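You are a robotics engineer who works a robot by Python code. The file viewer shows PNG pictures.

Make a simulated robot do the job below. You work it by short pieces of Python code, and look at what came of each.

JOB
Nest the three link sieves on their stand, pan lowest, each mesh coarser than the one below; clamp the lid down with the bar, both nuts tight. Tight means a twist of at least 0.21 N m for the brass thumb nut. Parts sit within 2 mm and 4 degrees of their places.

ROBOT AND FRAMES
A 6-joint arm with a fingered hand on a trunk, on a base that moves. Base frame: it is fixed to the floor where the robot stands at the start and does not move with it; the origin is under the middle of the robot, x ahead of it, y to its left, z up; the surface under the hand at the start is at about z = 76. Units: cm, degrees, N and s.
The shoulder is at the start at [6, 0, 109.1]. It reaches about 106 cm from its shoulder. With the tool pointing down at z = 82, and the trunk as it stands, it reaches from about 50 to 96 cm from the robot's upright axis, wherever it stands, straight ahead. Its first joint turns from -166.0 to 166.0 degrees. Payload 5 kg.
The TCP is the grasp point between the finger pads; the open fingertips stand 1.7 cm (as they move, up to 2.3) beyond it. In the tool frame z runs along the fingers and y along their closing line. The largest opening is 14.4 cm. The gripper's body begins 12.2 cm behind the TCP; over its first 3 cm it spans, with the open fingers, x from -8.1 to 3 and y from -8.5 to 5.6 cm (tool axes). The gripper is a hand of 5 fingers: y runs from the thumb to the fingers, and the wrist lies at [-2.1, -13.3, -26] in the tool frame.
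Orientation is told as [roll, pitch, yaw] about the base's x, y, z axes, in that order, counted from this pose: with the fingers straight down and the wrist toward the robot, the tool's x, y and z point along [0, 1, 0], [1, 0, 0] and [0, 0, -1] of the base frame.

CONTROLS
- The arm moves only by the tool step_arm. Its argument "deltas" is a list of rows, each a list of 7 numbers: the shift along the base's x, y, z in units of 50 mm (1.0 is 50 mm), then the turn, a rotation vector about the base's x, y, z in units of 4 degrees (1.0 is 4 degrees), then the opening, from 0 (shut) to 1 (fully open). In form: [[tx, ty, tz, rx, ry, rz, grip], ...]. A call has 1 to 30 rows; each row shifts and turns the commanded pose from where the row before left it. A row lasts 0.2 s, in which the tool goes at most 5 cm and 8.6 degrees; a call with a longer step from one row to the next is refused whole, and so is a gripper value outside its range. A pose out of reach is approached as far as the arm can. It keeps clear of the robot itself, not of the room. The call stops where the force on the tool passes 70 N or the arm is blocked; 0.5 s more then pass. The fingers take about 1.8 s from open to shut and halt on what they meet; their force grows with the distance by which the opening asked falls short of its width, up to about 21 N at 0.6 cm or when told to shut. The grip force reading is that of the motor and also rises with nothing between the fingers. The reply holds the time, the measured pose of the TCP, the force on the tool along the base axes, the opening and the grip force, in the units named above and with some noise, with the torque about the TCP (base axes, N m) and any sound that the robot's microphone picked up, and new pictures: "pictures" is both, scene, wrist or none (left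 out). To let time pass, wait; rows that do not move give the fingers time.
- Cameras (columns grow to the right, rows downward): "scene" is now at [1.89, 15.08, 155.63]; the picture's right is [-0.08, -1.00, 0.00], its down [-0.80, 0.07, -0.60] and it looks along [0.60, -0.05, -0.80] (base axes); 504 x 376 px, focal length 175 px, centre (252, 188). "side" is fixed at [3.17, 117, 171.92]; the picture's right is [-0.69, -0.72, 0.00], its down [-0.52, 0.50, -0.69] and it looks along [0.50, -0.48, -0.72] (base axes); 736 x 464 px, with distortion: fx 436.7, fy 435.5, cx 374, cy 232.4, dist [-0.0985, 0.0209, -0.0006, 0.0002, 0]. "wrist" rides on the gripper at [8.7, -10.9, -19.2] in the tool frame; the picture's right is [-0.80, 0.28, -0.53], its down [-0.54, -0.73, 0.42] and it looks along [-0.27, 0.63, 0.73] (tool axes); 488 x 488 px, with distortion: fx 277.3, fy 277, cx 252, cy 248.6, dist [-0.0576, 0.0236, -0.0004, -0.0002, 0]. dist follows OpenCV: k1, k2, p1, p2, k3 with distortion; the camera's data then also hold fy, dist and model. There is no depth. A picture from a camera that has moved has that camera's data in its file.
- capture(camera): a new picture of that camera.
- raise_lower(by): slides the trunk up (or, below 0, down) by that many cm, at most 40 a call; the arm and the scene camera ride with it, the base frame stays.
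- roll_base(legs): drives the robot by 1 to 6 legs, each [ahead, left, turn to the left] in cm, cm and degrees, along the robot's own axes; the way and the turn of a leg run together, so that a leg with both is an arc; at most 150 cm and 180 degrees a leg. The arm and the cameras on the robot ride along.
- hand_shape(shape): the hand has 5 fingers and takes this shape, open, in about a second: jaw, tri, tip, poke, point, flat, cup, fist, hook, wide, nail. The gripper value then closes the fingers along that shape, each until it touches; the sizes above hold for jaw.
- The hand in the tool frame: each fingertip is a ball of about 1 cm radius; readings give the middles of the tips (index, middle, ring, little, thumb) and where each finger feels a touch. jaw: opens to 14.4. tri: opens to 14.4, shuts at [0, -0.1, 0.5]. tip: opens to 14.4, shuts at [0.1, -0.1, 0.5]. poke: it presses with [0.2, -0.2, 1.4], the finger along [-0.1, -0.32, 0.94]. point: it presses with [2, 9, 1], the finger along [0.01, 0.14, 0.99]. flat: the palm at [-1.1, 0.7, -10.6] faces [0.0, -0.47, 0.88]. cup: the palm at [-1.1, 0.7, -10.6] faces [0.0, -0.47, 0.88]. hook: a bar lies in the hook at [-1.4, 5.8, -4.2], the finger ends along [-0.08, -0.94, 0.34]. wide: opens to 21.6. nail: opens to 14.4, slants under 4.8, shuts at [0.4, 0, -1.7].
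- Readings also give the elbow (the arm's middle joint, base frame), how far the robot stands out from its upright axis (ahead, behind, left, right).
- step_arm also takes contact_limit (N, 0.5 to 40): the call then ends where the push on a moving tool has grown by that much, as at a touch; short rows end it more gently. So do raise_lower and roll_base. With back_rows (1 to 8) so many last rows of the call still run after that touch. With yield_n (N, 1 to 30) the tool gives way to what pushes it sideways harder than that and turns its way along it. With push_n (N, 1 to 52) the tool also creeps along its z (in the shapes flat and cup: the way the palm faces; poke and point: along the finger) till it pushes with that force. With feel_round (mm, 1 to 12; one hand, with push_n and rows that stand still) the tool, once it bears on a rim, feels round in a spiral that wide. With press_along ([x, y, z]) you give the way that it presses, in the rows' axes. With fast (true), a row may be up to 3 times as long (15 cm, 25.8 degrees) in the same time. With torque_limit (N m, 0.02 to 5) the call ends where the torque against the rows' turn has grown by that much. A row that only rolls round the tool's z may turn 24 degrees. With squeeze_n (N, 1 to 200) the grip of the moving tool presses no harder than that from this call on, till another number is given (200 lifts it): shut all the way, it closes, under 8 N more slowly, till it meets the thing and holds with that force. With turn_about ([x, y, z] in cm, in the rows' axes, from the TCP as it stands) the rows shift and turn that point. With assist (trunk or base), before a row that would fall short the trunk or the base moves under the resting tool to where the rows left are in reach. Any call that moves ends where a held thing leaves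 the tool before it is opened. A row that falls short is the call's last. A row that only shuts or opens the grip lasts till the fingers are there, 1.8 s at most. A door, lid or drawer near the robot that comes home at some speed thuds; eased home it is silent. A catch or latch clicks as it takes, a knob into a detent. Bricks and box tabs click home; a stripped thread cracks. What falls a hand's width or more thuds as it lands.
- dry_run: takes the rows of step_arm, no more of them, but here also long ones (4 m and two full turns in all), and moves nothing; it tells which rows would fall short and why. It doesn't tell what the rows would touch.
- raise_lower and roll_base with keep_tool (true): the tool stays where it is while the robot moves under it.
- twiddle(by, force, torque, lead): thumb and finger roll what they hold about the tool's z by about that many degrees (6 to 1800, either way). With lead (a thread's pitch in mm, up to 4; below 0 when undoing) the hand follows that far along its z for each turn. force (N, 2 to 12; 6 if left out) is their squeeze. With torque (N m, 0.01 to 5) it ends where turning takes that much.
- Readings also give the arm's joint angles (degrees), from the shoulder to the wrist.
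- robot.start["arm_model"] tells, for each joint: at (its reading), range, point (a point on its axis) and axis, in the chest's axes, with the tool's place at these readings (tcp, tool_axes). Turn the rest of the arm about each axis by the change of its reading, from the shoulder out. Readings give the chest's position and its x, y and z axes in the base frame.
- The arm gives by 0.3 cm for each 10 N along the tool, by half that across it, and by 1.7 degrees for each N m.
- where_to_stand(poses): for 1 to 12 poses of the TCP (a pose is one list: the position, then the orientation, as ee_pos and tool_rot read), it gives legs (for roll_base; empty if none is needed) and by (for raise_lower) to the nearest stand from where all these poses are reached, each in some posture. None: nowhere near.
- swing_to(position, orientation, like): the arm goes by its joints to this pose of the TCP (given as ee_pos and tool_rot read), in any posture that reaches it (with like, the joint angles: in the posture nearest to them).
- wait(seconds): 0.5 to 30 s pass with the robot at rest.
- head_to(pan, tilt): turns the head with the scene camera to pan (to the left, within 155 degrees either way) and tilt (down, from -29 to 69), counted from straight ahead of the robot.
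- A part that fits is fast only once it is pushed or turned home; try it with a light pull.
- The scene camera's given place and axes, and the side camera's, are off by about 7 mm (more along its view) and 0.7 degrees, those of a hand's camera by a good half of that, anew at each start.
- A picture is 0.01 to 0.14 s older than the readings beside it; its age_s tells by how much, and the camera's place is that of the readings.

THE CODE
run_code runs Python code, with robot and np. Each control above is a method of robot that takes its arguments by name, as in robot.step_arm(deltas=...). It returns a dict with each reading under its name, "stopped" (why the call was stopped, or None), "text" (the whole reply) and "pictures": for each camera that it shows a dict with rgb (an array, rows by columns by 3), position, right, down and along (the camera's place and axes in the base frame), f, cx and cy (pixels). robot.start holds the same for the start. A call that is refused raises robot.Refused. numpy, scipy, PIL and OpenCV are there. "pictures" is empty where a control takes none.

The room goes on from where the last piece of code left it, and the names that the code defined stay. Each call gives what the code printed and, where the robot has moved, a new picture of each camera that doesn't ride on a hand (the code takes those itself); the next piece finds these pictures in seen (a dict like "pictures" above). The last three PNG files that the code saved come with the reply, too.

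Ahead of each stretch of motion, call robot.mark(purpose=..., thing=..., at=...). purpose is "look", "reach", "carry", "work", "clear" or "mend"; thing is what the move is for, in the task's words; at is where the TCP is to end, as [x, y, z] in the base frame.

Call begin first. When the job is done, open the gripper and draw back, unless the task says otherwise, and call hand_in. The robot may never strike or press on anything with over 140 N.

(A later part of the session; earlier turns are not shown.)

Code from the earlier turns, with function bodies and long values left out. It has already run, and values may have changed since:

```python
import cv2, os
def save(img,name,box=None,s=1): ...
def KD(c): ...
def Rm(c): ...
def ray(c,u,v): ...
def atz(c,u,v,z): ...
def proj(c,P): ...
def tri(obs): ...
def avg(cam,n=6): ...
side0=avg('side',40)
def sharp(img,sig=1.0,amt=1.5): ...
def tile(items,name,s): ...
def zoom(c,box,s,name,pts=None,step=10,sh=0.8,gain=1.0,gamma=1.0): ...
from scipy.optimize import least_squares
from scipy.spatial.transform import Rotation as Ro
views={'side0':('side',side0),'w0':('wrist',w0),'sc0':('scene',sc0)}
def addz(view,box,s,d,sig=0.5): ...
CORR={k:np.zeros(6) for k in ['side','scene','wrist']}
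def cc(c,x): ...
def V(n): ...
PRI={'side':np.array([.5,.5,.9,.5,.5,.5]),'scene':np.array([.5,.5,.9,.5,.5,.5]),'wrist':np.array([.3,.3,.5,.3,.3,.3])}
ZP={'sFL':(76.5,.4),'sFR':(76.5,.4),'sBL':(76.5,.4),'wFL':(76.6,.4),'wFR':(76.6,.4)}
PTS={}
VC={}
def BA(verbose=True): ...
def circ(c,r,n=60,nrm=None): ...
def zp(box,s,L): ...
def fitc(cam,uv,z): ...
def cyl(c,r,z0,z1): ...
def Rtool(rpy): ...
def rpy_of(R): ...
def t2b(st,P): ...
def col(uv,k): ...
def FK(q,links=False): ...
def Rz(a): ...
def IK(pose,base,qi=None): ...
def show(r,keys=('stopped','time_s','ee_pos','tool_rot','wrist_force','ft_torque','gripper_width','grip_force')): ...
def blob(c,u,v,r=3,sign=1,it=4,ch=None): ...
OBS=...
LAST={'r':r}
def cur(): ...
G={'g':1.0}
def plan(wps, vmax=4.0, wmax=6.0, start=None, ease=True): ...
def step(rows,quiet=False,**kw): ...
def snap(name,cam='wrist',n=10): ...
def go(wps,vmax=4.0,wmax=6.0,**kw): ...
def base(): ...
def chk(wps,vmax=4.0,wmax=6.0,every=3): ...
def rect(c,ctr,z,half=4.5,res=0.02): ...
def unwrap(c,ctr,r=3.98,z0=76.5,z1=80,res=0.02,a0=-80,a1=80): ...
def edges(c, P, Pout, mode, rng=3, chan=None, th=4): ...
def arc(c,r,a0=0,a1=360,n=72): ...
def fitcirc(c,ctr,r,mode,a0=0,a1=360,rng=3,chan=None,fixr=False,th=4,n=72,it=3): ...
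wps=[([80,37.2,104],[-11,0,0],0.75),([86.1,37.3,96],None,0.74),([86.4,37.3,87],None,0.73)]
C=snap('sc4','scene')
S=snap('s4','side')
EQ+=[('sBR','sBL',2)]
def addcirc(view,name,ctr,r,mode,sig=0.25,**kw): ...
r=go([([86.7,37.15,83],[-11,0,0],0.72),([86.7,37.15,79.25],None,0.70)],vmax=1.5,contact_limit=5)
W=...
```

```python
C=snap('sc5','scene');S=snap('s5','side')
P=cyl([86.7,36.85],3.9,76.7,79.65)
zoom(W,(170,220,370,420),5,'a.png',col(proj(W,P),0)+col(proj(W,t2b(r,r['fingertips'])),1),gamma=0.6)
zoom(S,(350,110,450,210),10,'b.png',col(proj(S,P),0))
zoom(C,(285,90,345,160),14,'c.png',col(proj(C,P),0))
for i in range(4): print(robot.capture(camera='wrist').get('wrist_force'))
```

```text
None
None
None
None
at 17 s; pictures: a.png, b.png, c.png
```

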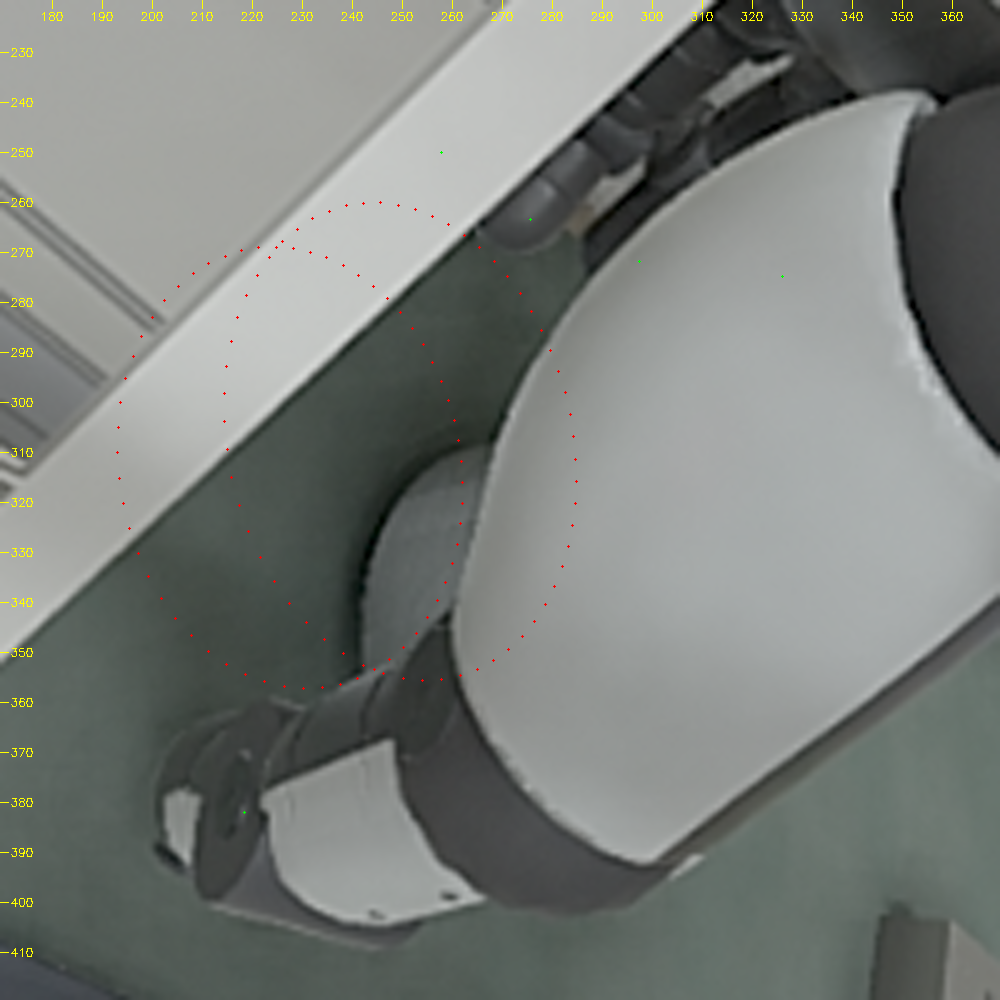

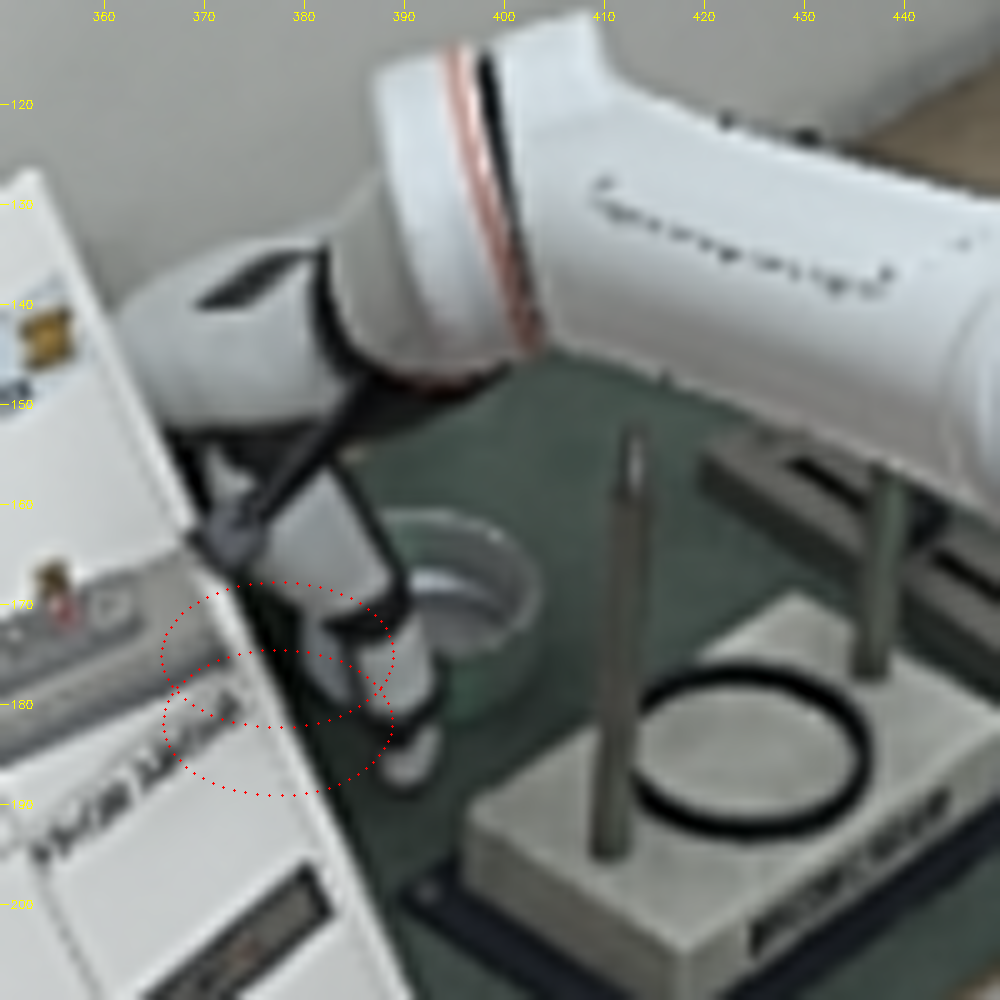

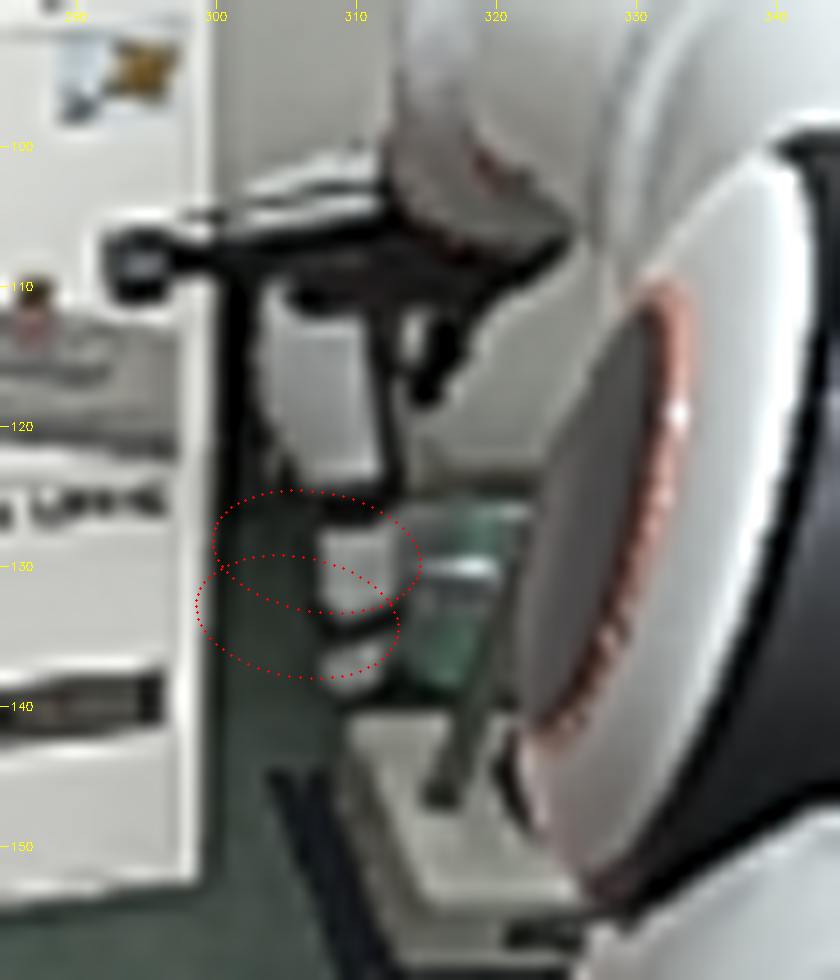

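```python
x,rr,e,uv=fitcirc(S,[85.5,30.5,79.65],3.85,'ridge',a0=-170,a1=20,rng=3,fixr=True,th=1);print(x,rr,e,len(uv))
pr=zp((350,110),10,[(400,513),(450,514),(500,533),(530,565),(537,600),(515,632),(470,652),(440,657)])
print(fitc(S,pr,79.65))
P=np.array([atz(S,u,v,79.65) for u,v in pr]);s=least_squares(lambda x:np.hypot(P[:,0]-x[0],P[:,1]-x[1])-3.85,[85,30]);print(s.x)
pw=zp((170,220),5,[(490,443),(440,458),(400,492),(375,545),(362,610),(362,660)])
for z in (76.1,76.8):
    P=np.array([atz(W,u,v,z) for u,v in pw]);s2=least_squares(lambda x:np.hypot(P[:,0]-x[0],P[:,1]-x[1])-3.95,[85,30]);print(z,s2.x,s2.fun)
print(atz(W,*zp((170,220),5,[(690,866)])[0],79.65))
P=cyl(s.x,3.95,76.8,79.65)
zoom(W,(170,220,370,420),5,'a.png',col(proj(W,P),0),gamma=0.6)
zoom(S,(350,110,450,210),10,'b.png',col(proj(S,P),0))
d=np.abs(S['rgb']-side0['rgb']).max(2);save(np.clip(np.dstack([d*4]*3),0,255),'c.png',None,2)
```

```text
[86.03 30.7  79.65] 3.85 0.05 61
(array([86.06, 30.74,  4.08]), np.float64(0.04792648769806154))
[85.88 30.52]
76.1 [86.4  30.42] [ 0.01 -0.03  0.02 -0.01 -0.    0.01]
76.8 [86.   30.91] [-0.01 -0.02  0.04  0.01 -0.01 -0.02]
[83.   28.24 79.65]
at 17 s; pictures: a.png, b.png, c.png
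```

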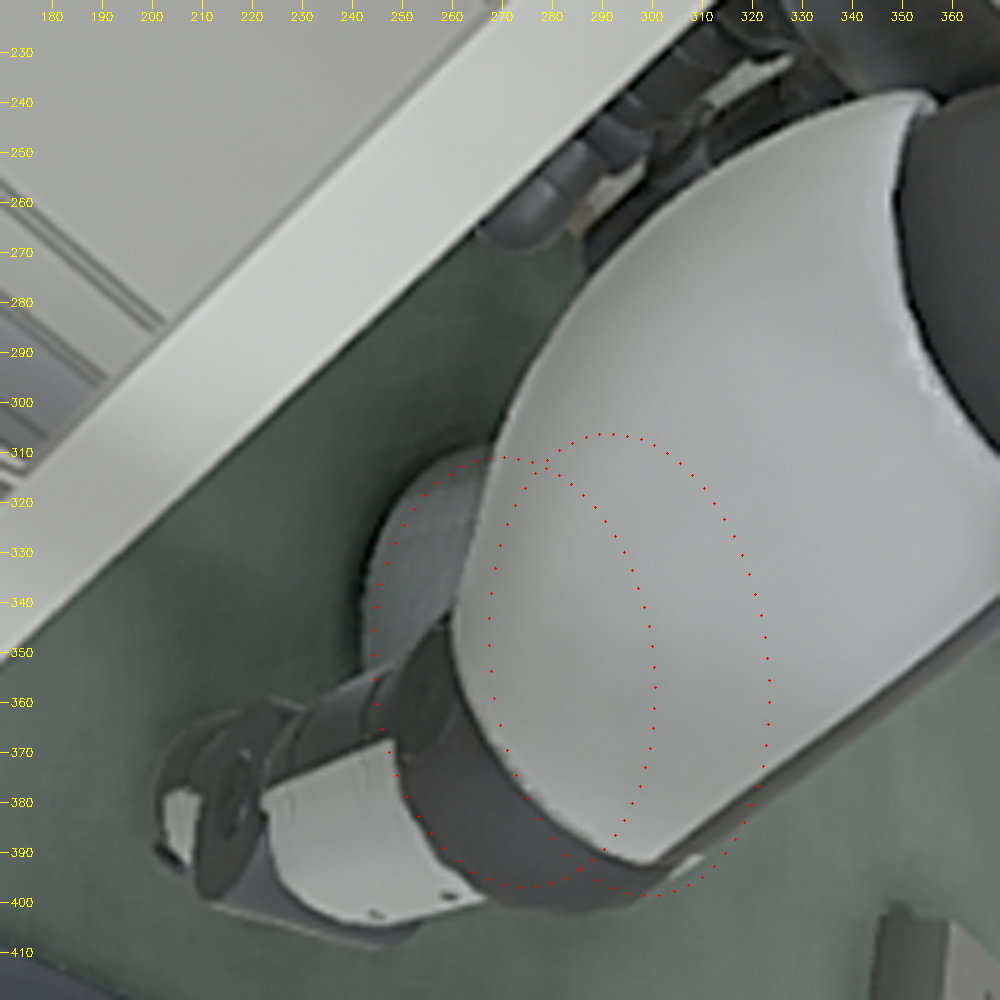

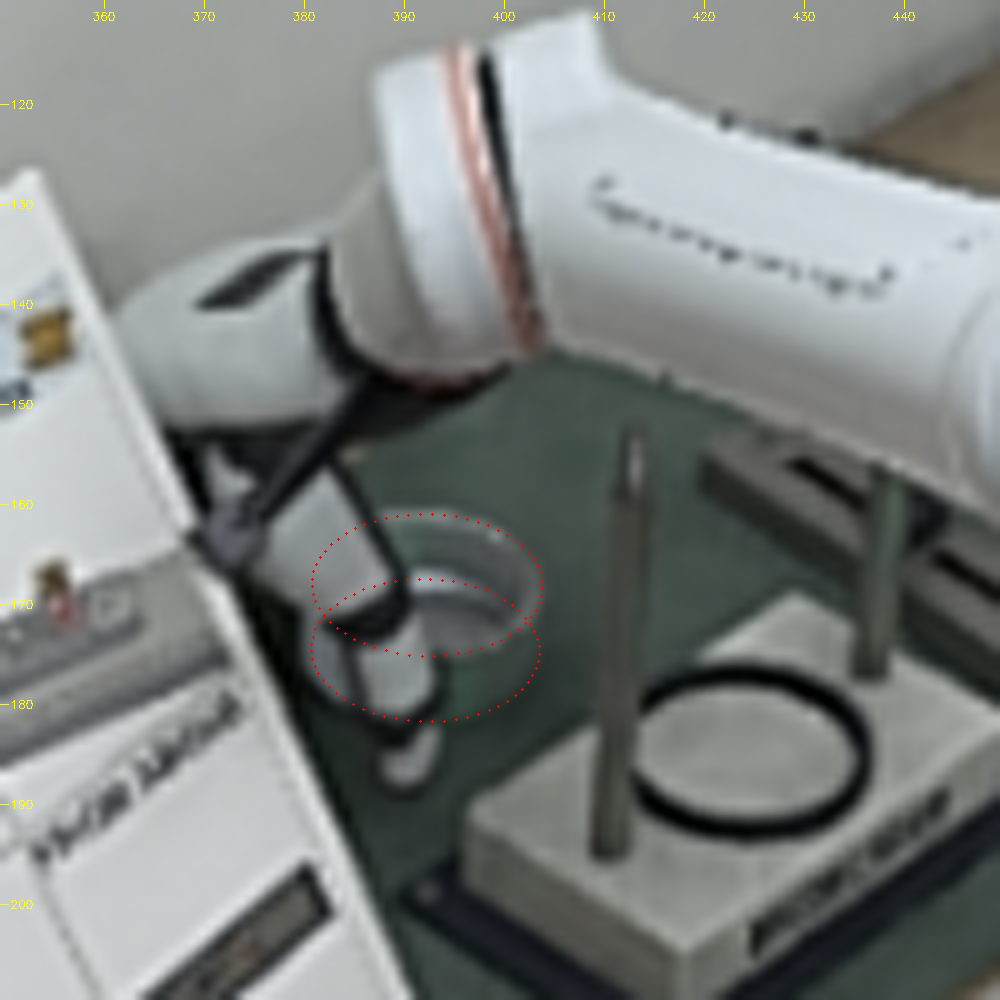

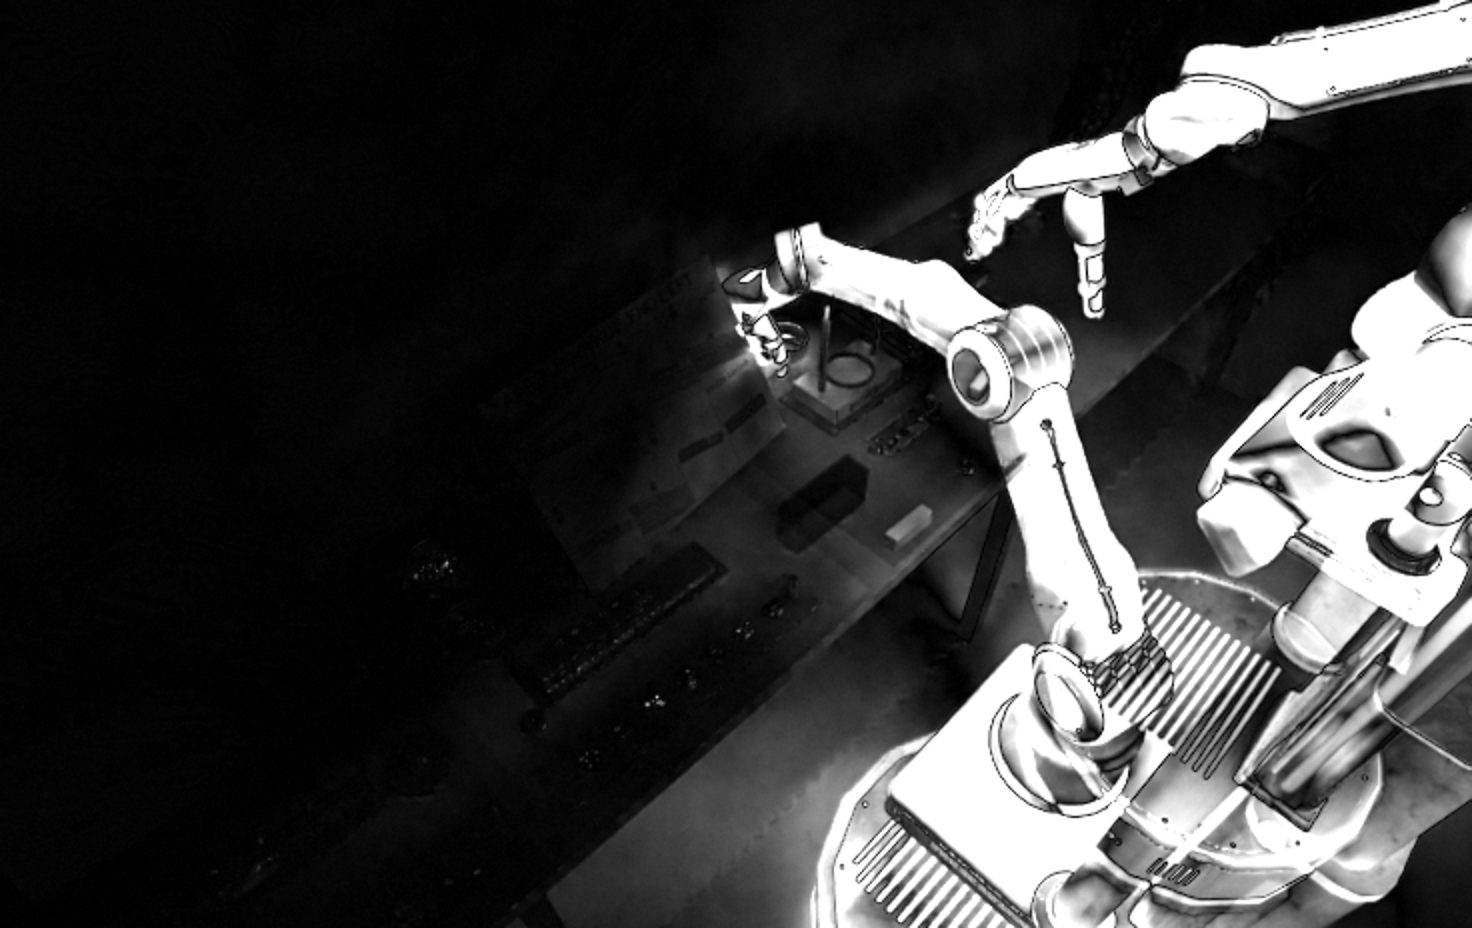

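```python
robot.mark(purpose='mend',thing='pan',at=[86.1,31.1,79.25])
r=go([([86.15,34,79.45],[-11,0,0],0.70),([86.1,31.1,79.25],None,0.70)],vmax=1.0,contact_limit=4)
W=snap('w6');print('pan',fitcirc(W,[86.05,30.8,79.65],3.87,'ridge',a0=0,a1=200)[:3])
zoom(W,(150,200,350,420),5,'a.png',col(proj(W,cyl([86.05,30.8],3.95,76.8,79.65)),0)+col(proj(W,t2b(r,r['fingertips'])),1),gamma=0.6)
```

```text
{'stopped': None, 'time_s': 20.1, 'ee_pos': [86.09, 31.29, 79.26], 'tool_rot': [-10.9, -0.1, -0.1], 'wrist_force': [0.1, -0.3, 1.1], 'ft_torque': [0.02, 0.0, 0.03], 'gripper_width': 10.08, 'grip_force': 0.1}
pan (array([85.77, 30.82, 79.65]), 3.887, 0.009)
at 20 s; pictures: scene, side, a.png
```

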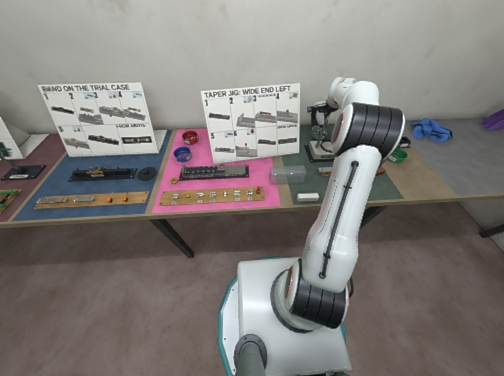

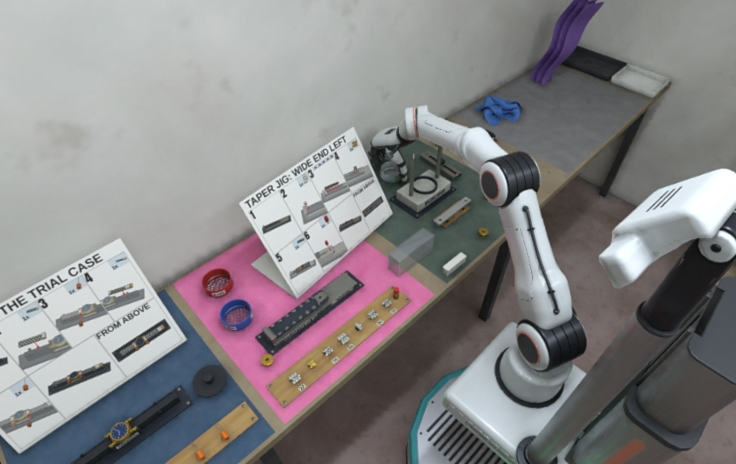

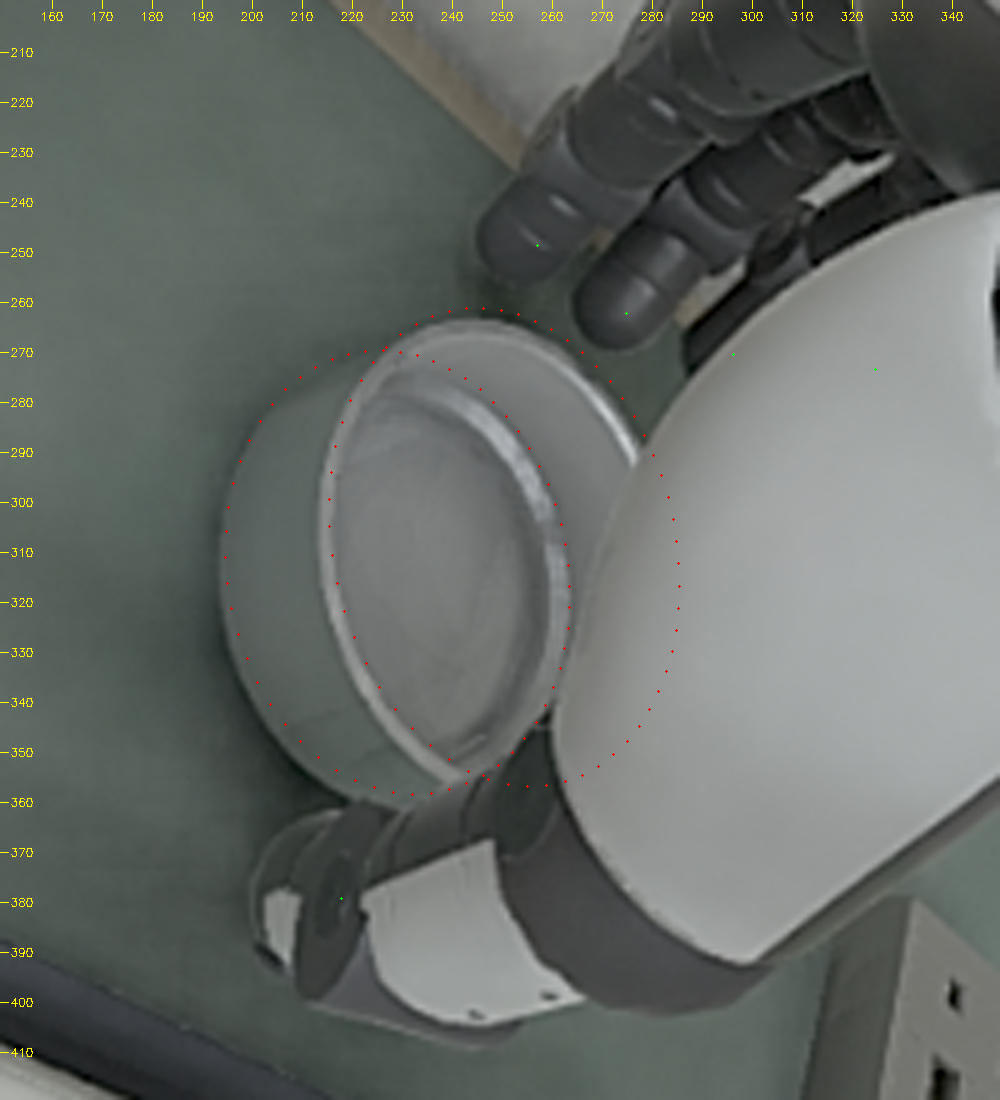

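```python
ps=[robot.capture(camera='wrist')['pictures']['wrist'] for i in range(6)]
print(np.array([p['position'] for p in ps]),np.array([p['along'] for p in ps])*100)
robot.mark(purpose='reach',thing='pan',at=[85.85,31.15,79.25])
r=step([[-0.025,-0.012,0,0,0,0,0.64],[-0.025,-0.012,0,0,0,0,0.58],[0,0,0,0,0,0,0.5],[0,0,0,0,0,0,0.5]],squeeze_n=14)
print(r['text'])
W=snap('w7');print('pan',fitcirc(W,[85.8,30.8,79.65],3.87,'ridge',a0=0,a1=170)[:3])
zoom(W,(150,200,350,420),5,'a.png',col(proj(W,t2b(r,r['fingertips'])),1),gamma=0.6)
```

```text
[[75.1  43.3  96.41]
 [75.1  43.3  96.41]
 [75.1  43.3  96.41]
 [75.1  43.3  96.41]
 [75.1  43.3  96.41]
 [75.1  43.3  96.41]] [[ 62.89 -40.2  -66.54]
 [ 62.89 -40.2  -66.54]
 [ 62.89 -40.2  -66.54]
 [ 62.89 -40.2  -66.54]
 [ 62.89 -40.2  -66.54]
 [ 62.89 -40.2  -66.54]]
{'stopped': None, 'time_s': 22.3, 'ee_pos': [85.78, 30.96, 79.41], 'tool_rot': [-11.0, -0.4, 0.1], 'wrist_force': [0.2, 0.2, 0.5], 'ft_torque': [-0.01, -0.03, 0.0], 'gripper_width': 7.29, 'grip_force': 3.0}
time_s: 22.3
ee_pos: [85.78, 30.96, 79.41]
tool_rot: [-11.0, -0.4, 0.1]
wrist_force: [0.2, 0.2, 0.5]
mean force: [0.15, 0.27, 0.06]
ft_torque: [-0.01, -0.03, 0.0]
gripper_width: 7.29
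grip_force: 3.0
shape: jaw
fingertips: [[0.9, 4.8, 0.48], [-1.63, 4.81, 0.63], [-3.97, 4.36, 0.02], [-5.99, 4.63, -1.73], [0.01, -4.63, 0.37]]
touch: [[0.64, 4.01, 0.74], [-1.55, 4.08, 0.54], -, -, [0.01, -3.74, 0.62]]
joint angles: [21.4, 37.3, 0.0, 71.6, -2.1, 37.9, -39.1]
elbow: [34.57, 47.95, 114.72]
joints allow a turn about the tool's z of: [10.0, -50.0]
trunk travel left (down, up): [-30.0, 29.0]
robot x, y, heading: [5.59, 56.63, 0.5]
stands out: [89.4, 31.9, 31.9, 33.5]
chest position: [5.85, 56.53, 89.16]
chest axes: [[0.9999, 0.0125, -0.0016], [-0.0125, 0.9999, 0.0003], [0.0016, -0.0003, 1.0]]
head pan, tilt: [-4.8, 53.2]
pan (array([86.01, 30.85, 79.65]), 3.772, 0.023)
at 22 s; pictures: scene, side, a.png
```

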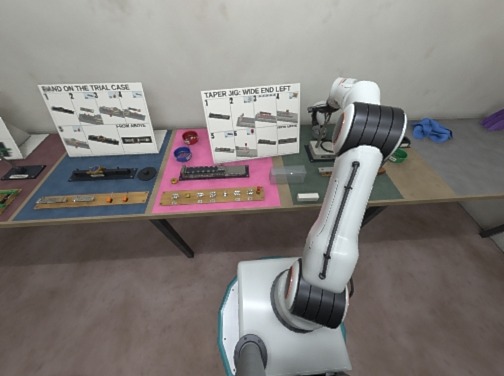

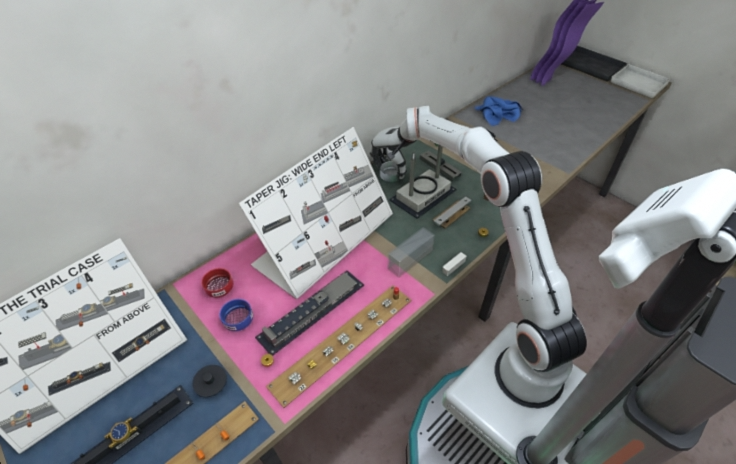

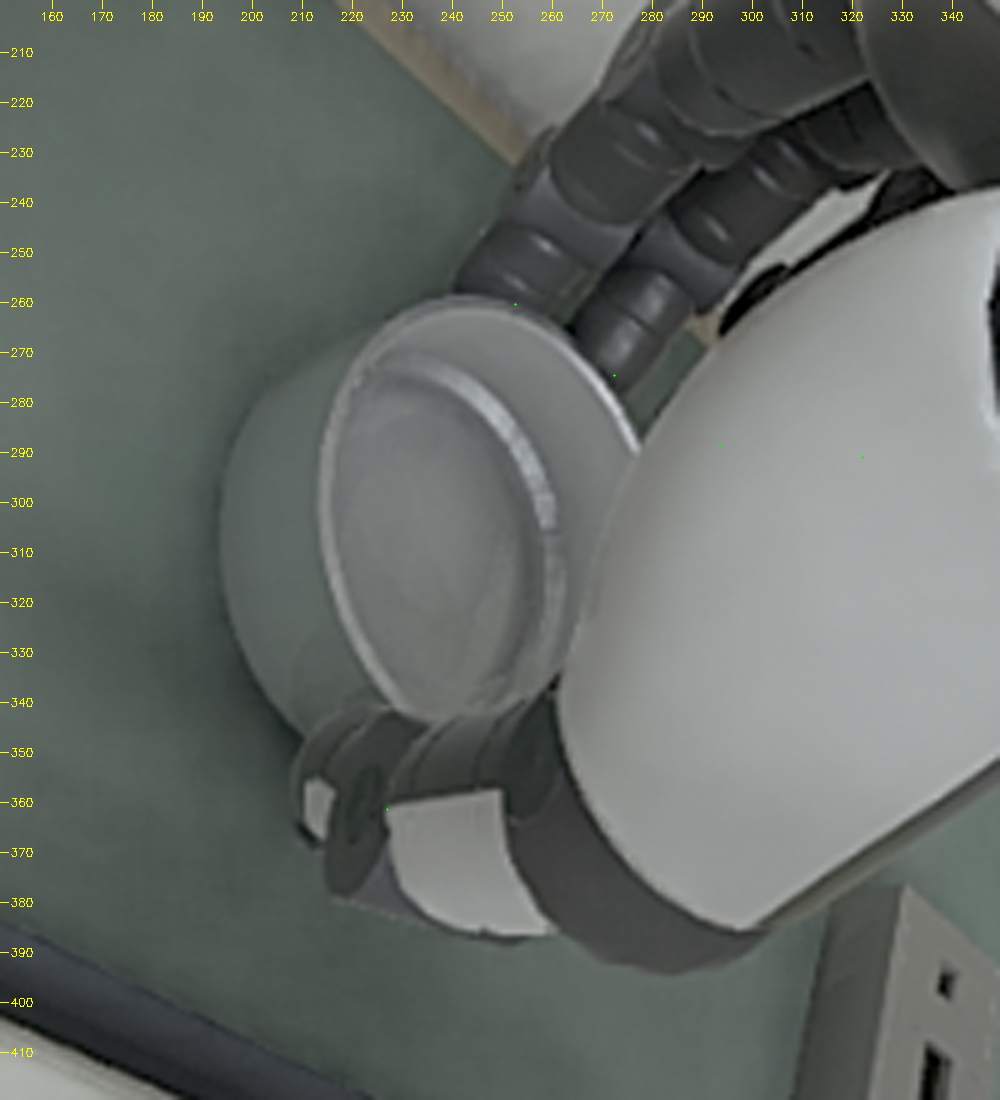

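```python
# keep the commanded pose myself, so that reading noise does not add up
CMD={'p':np.array([85.82,31.06,79.32]),'R':Rtool([-11,-0.1,0]),'n':3}
def cur(): return CMD['p'].copy(),rpy_of(CMD['R'])
def step(rows,quiet=False,free=True,**kw):
    r=robot.step_arm(deltas=rows,**kw);LAST['r']=r;G['g']=rows[-1][6]
    for q in rows:
        CMD['p']=CMD['p']+5*np.array(q[:3]);CMD['R']=Ro.from_rotvec(4*np.array(q[3:6]),degrees=True).as_matrix()@CMD['R']
    dp=np.array(r['ee_pos'])-CMD['p'];dr=Ro.from_matrix(Rtool(r['tool_rot'])@CMD['R'].T).as_rotvec(degrees=True)
    if r['stopped'] or any(k in kw for k in('push_n','yield_n')) or np.linalg.norm(dp)>0.6: CMD['n']=0
    if free or CMD['n']==0:
        CMD['n']=min(CMD['n']+1,5);k=1/CMD['n']
        CMD['p']=CMD['p']+k*dp;CMD['R']=Ro.from_rotvec(k*dr,degrees=True).as_matrix()@CMD['R']
    if not quiet: show(r);print('  dev',dp,dr,'est',CMD['p'],rpy_of(CMD['R']),{k:r[k] for k in r if k in('touch','sound','mean force','sounds')})
    return r
r=step([[0,0,0,0,0,0,0.45]]*2,squeeze_n=14)
robot.mark(purpose='carry',thing='pan',at=[71.7,30.6,83.2])
r=go([([85.7,30.9,83],[-11,0,0]),([84,30.7,88.5]),([79,30.6,92]),([73.5,30.6,91.5]),([71.6,30.6,88])],vmax=2.5)
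print(r['text'])
W=snap('w8');S=snap('s8','side');C=snap('sc8','scene')
zoom(W,(120,200,350,440),4.5,'a.png',gamma=0.7)
zoom(S,(385,100,485,220),9,'b.png')
zoom(C,(295,80,375,170),11,'c.png')
```

```text
{'stopped': None, 'time_s': 23.0, 'ee_pos': [85.74, 30.94, 79.38], 'tool_rot': [-11.1, -0.4, 0.0], 'wrist_force': [-1.0, -0.5, 0.0], 'ft_torque': [-0.03, 0.05, 0.03], 'gripper_width': 7.15, 'grip_force': 13.8}
  dev [-0.08 -0.12  0.06] [-0.1 -0.3 -0. ] est [85.8  31.03 79.33] [-11.02  -0.17  -0.  ] {'mean force': [0.08, 0.16, 0.08], 'touch': [[0.64, 4.0, 0.56], [-1.61, 4.09, 0.42], None, None, [-0.01, -3.7, 0.53]]}
Traceback (most recent call last):
  File "code25", line 18, in <module>
    r=go([([85.7,30.9,83],[-11,0,0]),([84,30.7,88.5]),([79,30.6,92]),([73.5,30.6,91.5]),([71.6,30.6,88])],vmax=2.5)
  File "code15", line 3, in go
    rows,Z=plan(wps,vmax,wmax)
           ~~~~^^^^^^^^^^^^^^^
  File "code14", line 14, in plan
    P=np.array(P);E=np.array(E)
ValueError: setting an array element with a sequence. The requested array has an inhomogeneous shape after 1 dimensions. The detected shape was (6,) + inhomogeneous part.
at 23 s; pictures: scene, side
```

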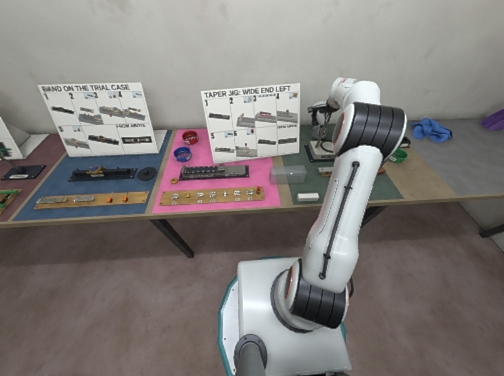

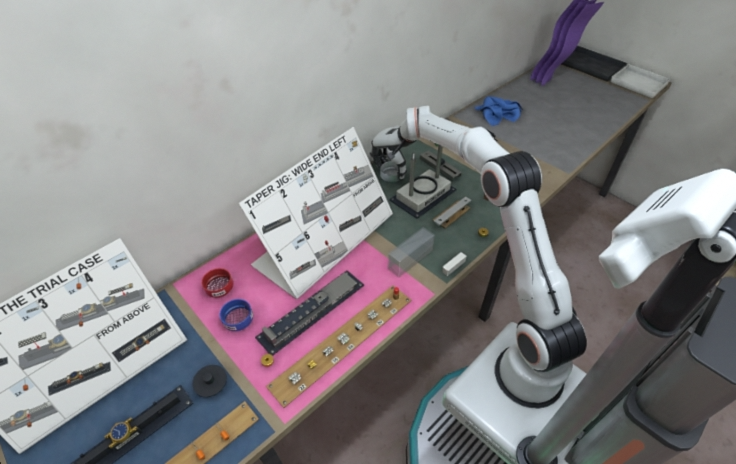

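```python
_plan=plan
def plan(wps,vmax=4.0,wmax=6.0,**k): return _plan([w if isinstance(w,tuple) else (w,) for w in wps],vmax,wmax,**k)
def snap(name,cam='wrist',n=8):
    c=avg(cam,n)
    if cam=='wrist':
        # put the camera at the filtered tool pose instead of the single noisy reading
        r=LAST['r'];c['tool']=(CMD['p'].copy(),CMD['R'].copy());c['raw']=(c['position'].copy(),Rm(c).copy())
        Rr=Rtool(r['tool_rot']);c['mount']=(Rr.T@(c['position']-np.array(r['ee_pos'])),Rm(c)@Rr)
    views[name]=(cam,c);return V(name)
W=snap('w7b');print(W['mount'])
r=go([([85.7,30.9,83],[-11,0,0]),[84,30.7,88.5],[79,30.6,92],[73.5,30.6,91.5],[71.6,30.6,88]],vmax=2.5)
print(r['text'])
W=snap('w8');S=snap('s8','side');C=snap('sc8','scene');print(W['mount'])
zoom(W,(120,200,350,440),4.5,'a.png',gamma=0.7)
zoom(S,(385,100,485,220),9,'b.png')
zoom(C,(295,80,375,170),11,'c.png')
```

```text
(array([  8.69, -10.7 , -19.13]), array([[-0.8 ,  0.29, -0.53],
       [-0.54, -0.73,  0.42],
       [-0.27,  0.62,  0.73]]))
{'stopped': None, 'time_s': 26.0, 'ee_pos': [71.68, 30.54, 87.98], 'tool_rot': [-11.0, 0.1, 0.1], 'wrist_force': [-0.6, -0.4, -1.8], 'ft_torque': [-0.01, -0.02, -0.02], 'gripper_width': 7.07, 'grip_force': 14.8}
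  dev [ 0.08 -0.06 -0.02] [-0.   0.1  0.1] est [71.62 30.59 88.  ] [-11.     0.02   0.02] {'touch': [[0.63, 3.97, 0.62], [-1.48, 4.1, 0.49], None, None, [-0.11, -3.63, 0.46]]}
time_s: 26.0
ee_pos: [71.68, 30.54, 87.98]
tool_rot: [-11.0, 0.1, 0.1]
wrist_force: [-0.6, -0.4, -1.8]
ft_torque: [-0.01, -0.02, -0.02]
gripper_width: 7.07
grip_force: 14.8
shape: jaw
fingertips: [[0.93, 4.73, 0.57], [-1.57, 4.89, 0.61], [-3.93, 4.16, 0.0], [-5.99, 4.54, -1.69], [0.04, -4.57, 0.43]]
touch: [[0.63, 3.97, 0.62], [-1.48, 4.1, 0.49], -, -, [-0.11, -3.63, 0.46]]
joint angles: [27.4, 13.0, 0.0, 94.8, 2.8, 41.0, -49.3]
elbow: [22.19, 51.36, 122.73]
joints allow a turn about the tool's z of: [10.0, -90.0]
trunk travel left (down, up): [-30.0, 29.0]
robot x, y, heading: [5.59, 56.63, 0.5]
stands out: [75.2, 31.9, 31.9, 33.8]
chest position: [5.81, 56.53, 89.16]
chest axes: [[0.9999, 0.0124, -0.0011], [-0.0124, 0.9999, 0.0003], [0.0011, -0.0003, 1.0]]
head pan, tilt: [-4.8, 53.2]
(array([  8.6 , -11.02, -19.13]), array([[-0.8 ,  0.28, -0.53],
       [-0.54, -0.73,  0.42],
       [-0.27,  0.63,  0.73]]))
at 26 s; pictures: scene, side, a.png, b.png, c.png
```

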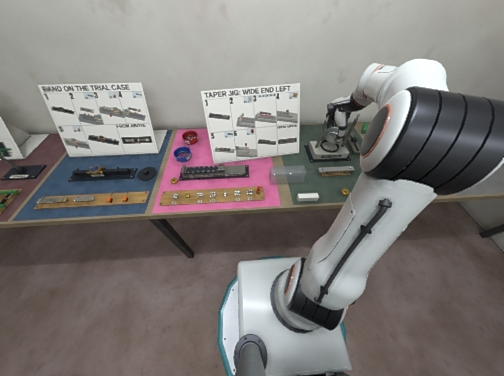

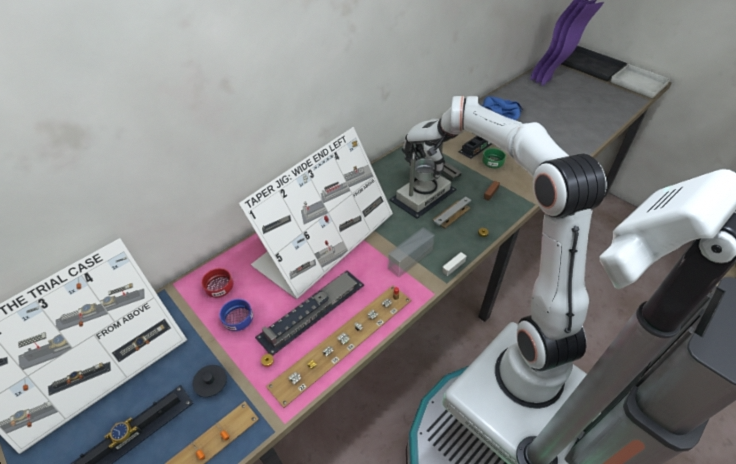

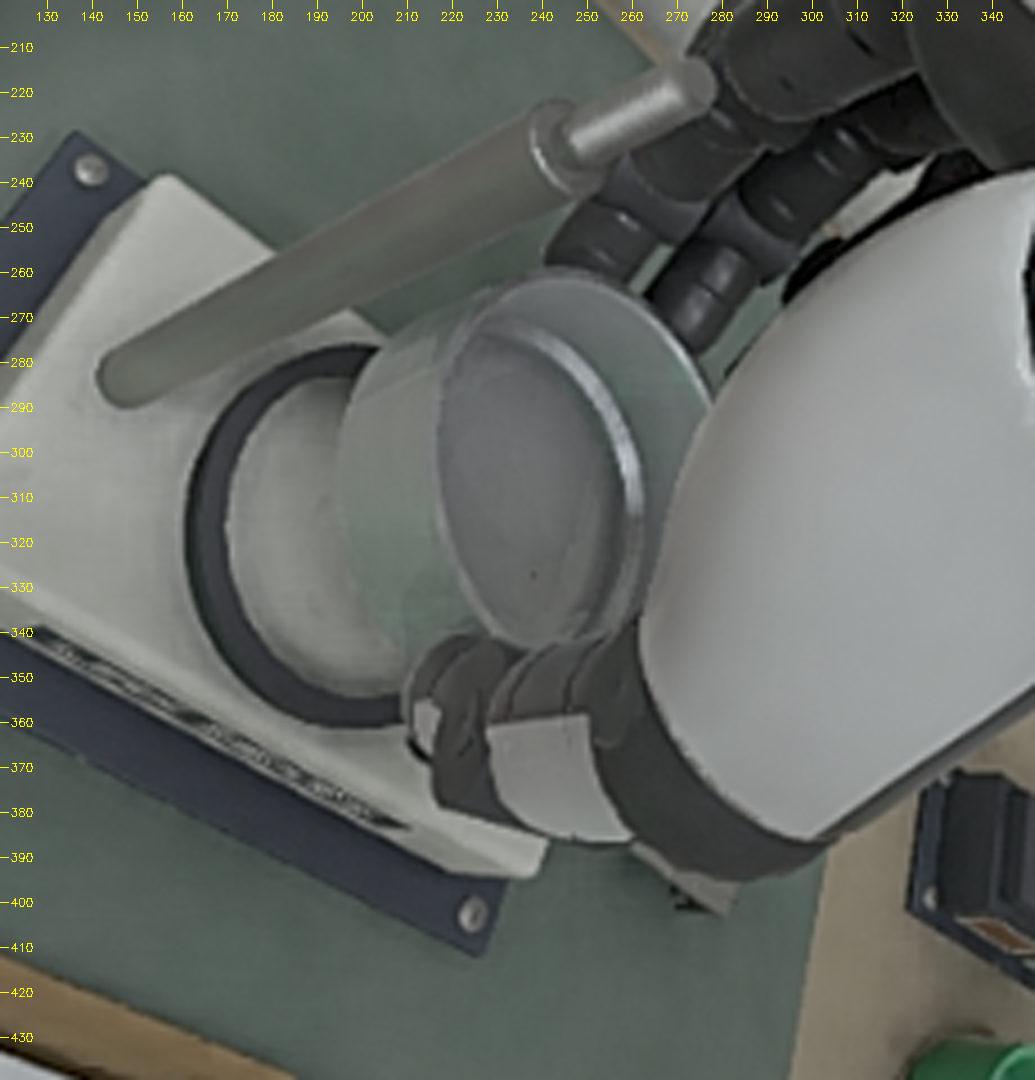

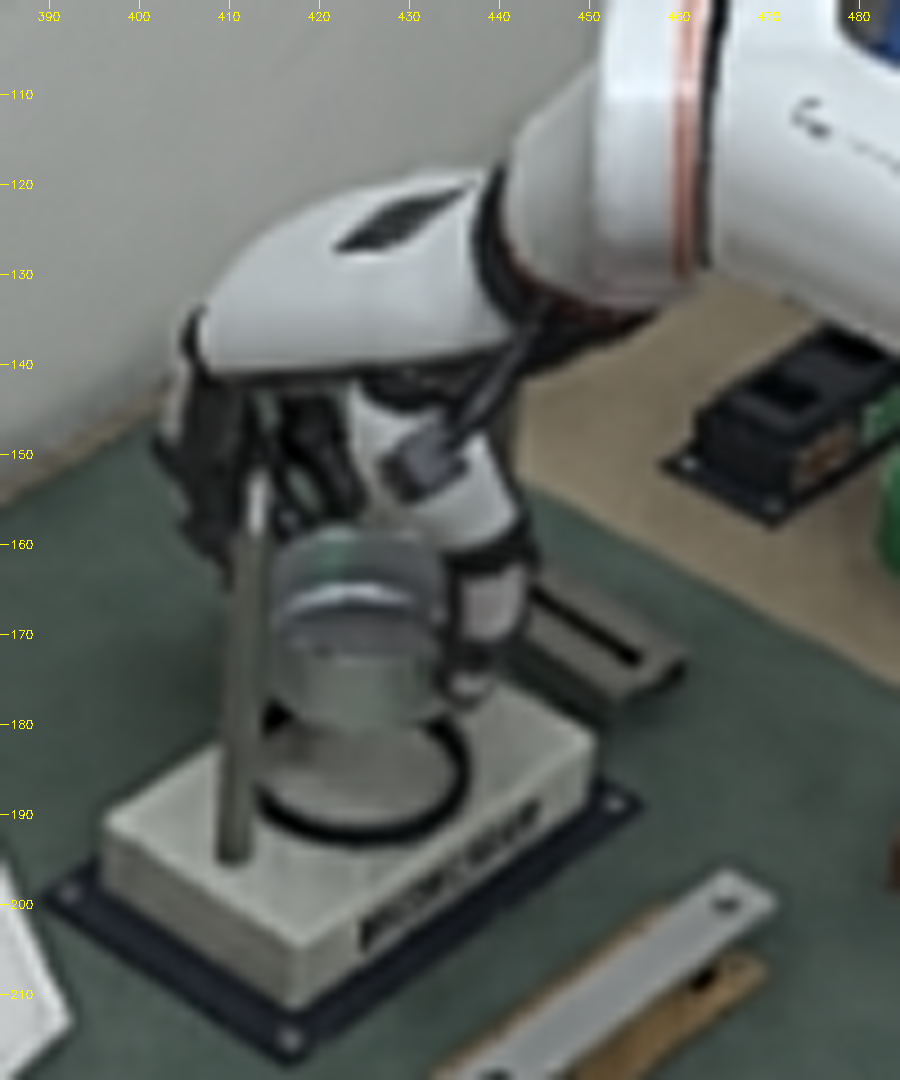

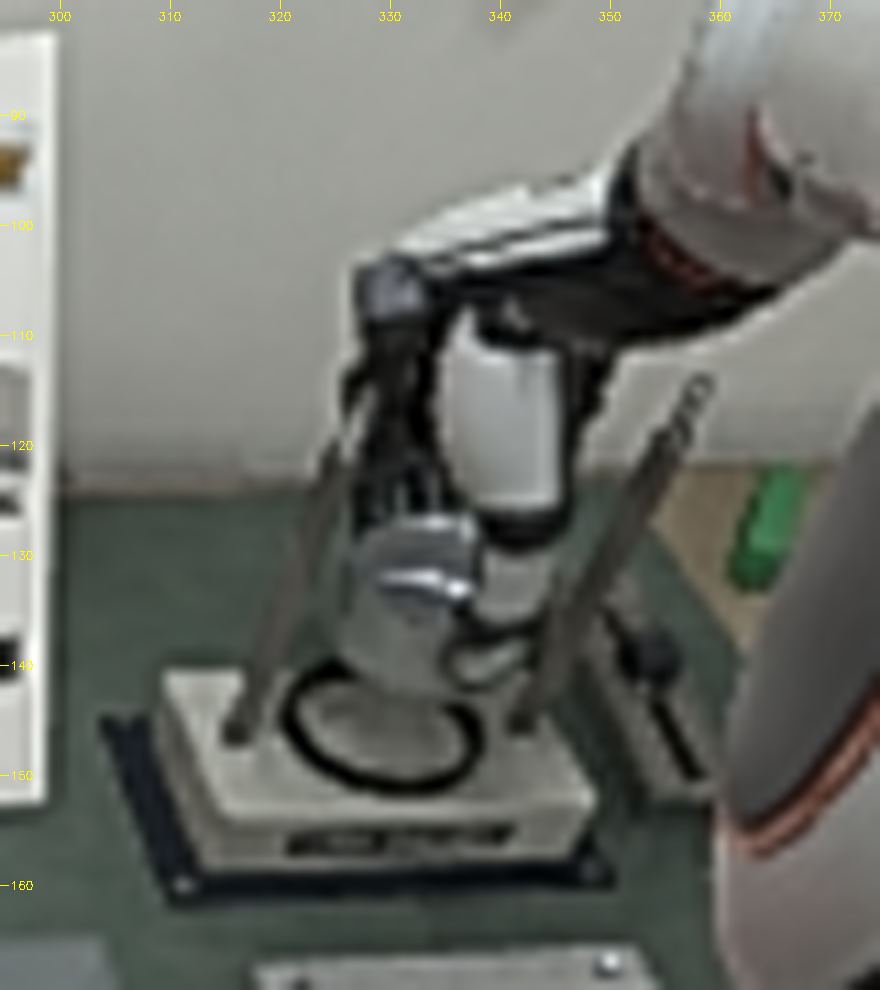

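```python
import inspect
VSIG=np.array([.09,.09,.09,.12,.12,.12])
def BA(verbose=True):
    from collections import Counter
    from scipy.sparse import lil_matrix
    cnt=Counter(o[1] for o in OBS)
    names=[n for n in cnt if cnt[n]>1 or any(n in e[:2] for e in EQ) or n in ZP]
    obs=[o for o in OBS if o[1] in names]
    for n in names:
        if n not in PTS:
            oo=[o for o in obs if o[1]==n]
            PTS[n]=tri([(V(o[0]),o[2],o[3]) for o in oo])[0] if len(oo)>1 else atz(V(oo[0][0]),oo[0][2],oo[0][3],85)
    cams=['side','scene','wrist']
    vs=[v for v in views if any(o[0]==v for o in obs)]
    mv=[v for v in vs if views[v][0]!='side']
    x0=np.concatenate([CORR[k] for k in cams]+[PTS[n] for n in names]+[VC.get(v,np.zeros(6)) for v in mv])
    idx={n:i for i,n in enumerate(names)}
    byv={v:[o for o in obs if o[0]==v] for v in vs}
    pre={}
    for v in vs:
        c=views[v][1];oo=byv[v];K,D=KD(c)
        nn=cv2.undistortPointsIter(np.array([[o[2:4] for o in oo]],float),K,D,None,None,(3,50,1e-9))[:,0] if False else cv2.undistortPointsIter(np.array([o[2:4] for o in oo],float)[:,None],K,D,None,None,(3,50,1e-9))[:,0]
        U,_,Vt=np.linalg.svd(Rm(c))
        pre[v]=(nn,U@Vt,np.array(c['position'],float),c['f'],np.array([idx[o[1]] for o in oo]),np.array([o[4] for o in oo])[:,None])
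    def res(x,det=False):
        C={k:x[6*i:6*i+6] for i,k in enumerate(cams)}; P=x[18:18+3*len(names)].reshape(-1,3); W=x[18+3*len(names):].reshape(-1,6)
        r=[C[k]/PRI[k] for k in cams]; out=[]
        r.append((W/VSIG).ravel())
        for v in vs:
            nn,R,p,f,ii,sg=pre[v];d=C[views[v][0]]+(W[mv.index(v)] if v in mv else 0)
            Q=((P[ii]-p)@R.T-d[:3])@cv2.Rodrigues(np.radians(d[3:]))[0].T
            e=(Q[:,:2]/Q[:,2:]-nn)*f
            r.append((e/sg).ravel())
            if det: out+= [(v,o[1],np.round(k,1)) for o,k in zip(byv[v],e) if np.linalg.norm(k)>2*o[4]]
        r.append([(P[idx[n],2]-z)/s for n,(z,s) in ZP.items() if n in idx])
        r.append([(P[idx[a],k]-P[idx[b],k])/0.02 for a,b,k in EQ if a in idx and b in idx])
        if 'ring' in idx: r.append((P[idx['ring'],:2]-(P[idx['pLb'],:2]+P[idx['pRb'],:2])/2)/0.02)
        return out if det else np.concatenate(r)
    s=least_squares(res,x0,loss='soft_l1',f_scale=2)
    for i,k in enumerate(cams): CORR[k]=s.x[6*i:6*i+6]
    cov=np.linalg.inv(s.jac.T@s.jac); sd=np.sqrt(np.diag(cov))
    for n in names: PTS[n]=s.x[18+3*idx[n]:21+3*idx[n]]
    for i,v in enumerate(mv): VC[v]=s.x[18+3*len(names)+6*i:][:6]
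    if verbose:
        for i,k in enumerate(cams): print(k,CORR[k],sd[6*i:6*i+6])
        for n in names:
            if verbose is True or n in verbose: print(n,PTS[n],sd[18+3*idx[n]:21+3*idx[n]])
        print('cost',s.cost,len(s.fun),res(s.x,True))
def V(n): return cc(views[n][1],CORR[views[n][0]]+VC.get(n,0))
addz('w8',(120,200),4.5,dict(sBL=(91,168),sFR=(472,914),pLb=(127,379),pLt=(690,86),pLs=(567,149),cBL=(166,172),cFR=(533,878)),0.5)
addz('sc8',(295,80),11,dict(sFL=(184,884),sFR=(592,871),pLb=(237,735),pRb=(522,722),pRt=(704,382)),0.6)
addz('w5',(0,0),2.3,dict(sBL=(356,956),sBR=(724,1108),cBL=(430,1013)),0.7)
BA(['sBL','sBR','pLb','pLt','pRt','pLs','cFL'])
W=V('w8');print(VC['w8'])
save(W['rgb'],'a.png',None,2.3)
for z in (80.1,80.3,80.5,80.7): print('ring',fitcirc(W,[71.7,30.25,z],4.35,'up',a0=20,a1=185)[:3],fitcirc(W,[71.7,30.25,z],3.65,'down',a0=25,a1=175)[:3])
for z in (88.1,88.3,88.5): print('pan',fitcirc(W,[71.7,30.25,z],3.85,'ridge',a0=-40,a1=160,th=1)[:3])
for z in (79.5,79.7): print('pan7b',fitcirc(V('w7b'),[86,30.8,z],3.85,'ridge',a0=-40,a1=160,th=1)[:3],V('w7b')['tool'][0])
```

```text
side [-0.17 -0.29  0.05 -0.17  0.25 -0.34] [0.36 0.39 0.37 0.18 0.16 0.13]
scene [-0.03  0.04 -0.05  0.18  0.21  0.56] [0.37 0.41 0.38 0.28 0.21 0.18]
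wrist [ 0.02  0.11 -0.03  0.18 -0.01  0.13] [0.23 0.25 0.28 0.12 0.12 0.12]
sBL [77.06 39.41 76.57] [0.32 0.28 0.17]
pLb [71.68 36.64 79.9 ] [0.32 0.28 0.18]
pLt [71.68 36.64 96.25] [0.32 0.28 0.18]
pLs [71.68 36.65 93.96] [0.32 0.28 0.18]
pRt [71.81 23.68 96.25] [0.33 0.29 0.18]
cFL [66.93 38.29 79.9 ] [0.32 0.28 0.18]
sBR [77.25 21.17 76.57] [0.33 0.33 0.18]
cost 23.805790519633305 367 []
[-0.   -0.06 -0.01  0.03 -0.04  0.02]
ring (array([71.69, 30.27, 80.1 ]), 4.314, 0.009) (array([72.  , 29.95, 80.1 ]), 3.767, 0.01)
ring (array([71.6 , 30.37, 80.3 ]), 4.281, 0.009) (array([71.91, 30.05, 80.3 ]), 3.737, 0.01)
ring (array([71.51, 30.47, 80.5 ]), 4.247, 0.008) (array([71.82, 30.15, 80.5 ]), 3.707, 0.01)
ring (array([71.43, 30.56, 80.7 ]), 4.214, 0.009) (array([71.73, 30.25, 80.7 ]), 3.675, 0.01)
pan (array([71.74, 30.2 , 88.1 ]), 3.76, 0.013)
pan (array([71.61, 30.35, 88.3 ]), 3.716, 0.012)
pan (array([71.48, 30.49, 88.5 ]), 3.672, 0.012)
pan7b (array([85.88, 30.8 , 79.5 ]), 3.787, 0.019) [85.8  31.03 79.33]
pan7b (array([85.75, 30.95, 79.7 ]), 3.741, 0.019) [85.8  31.03 79.33]
at 26 s; pictures: a.png
```

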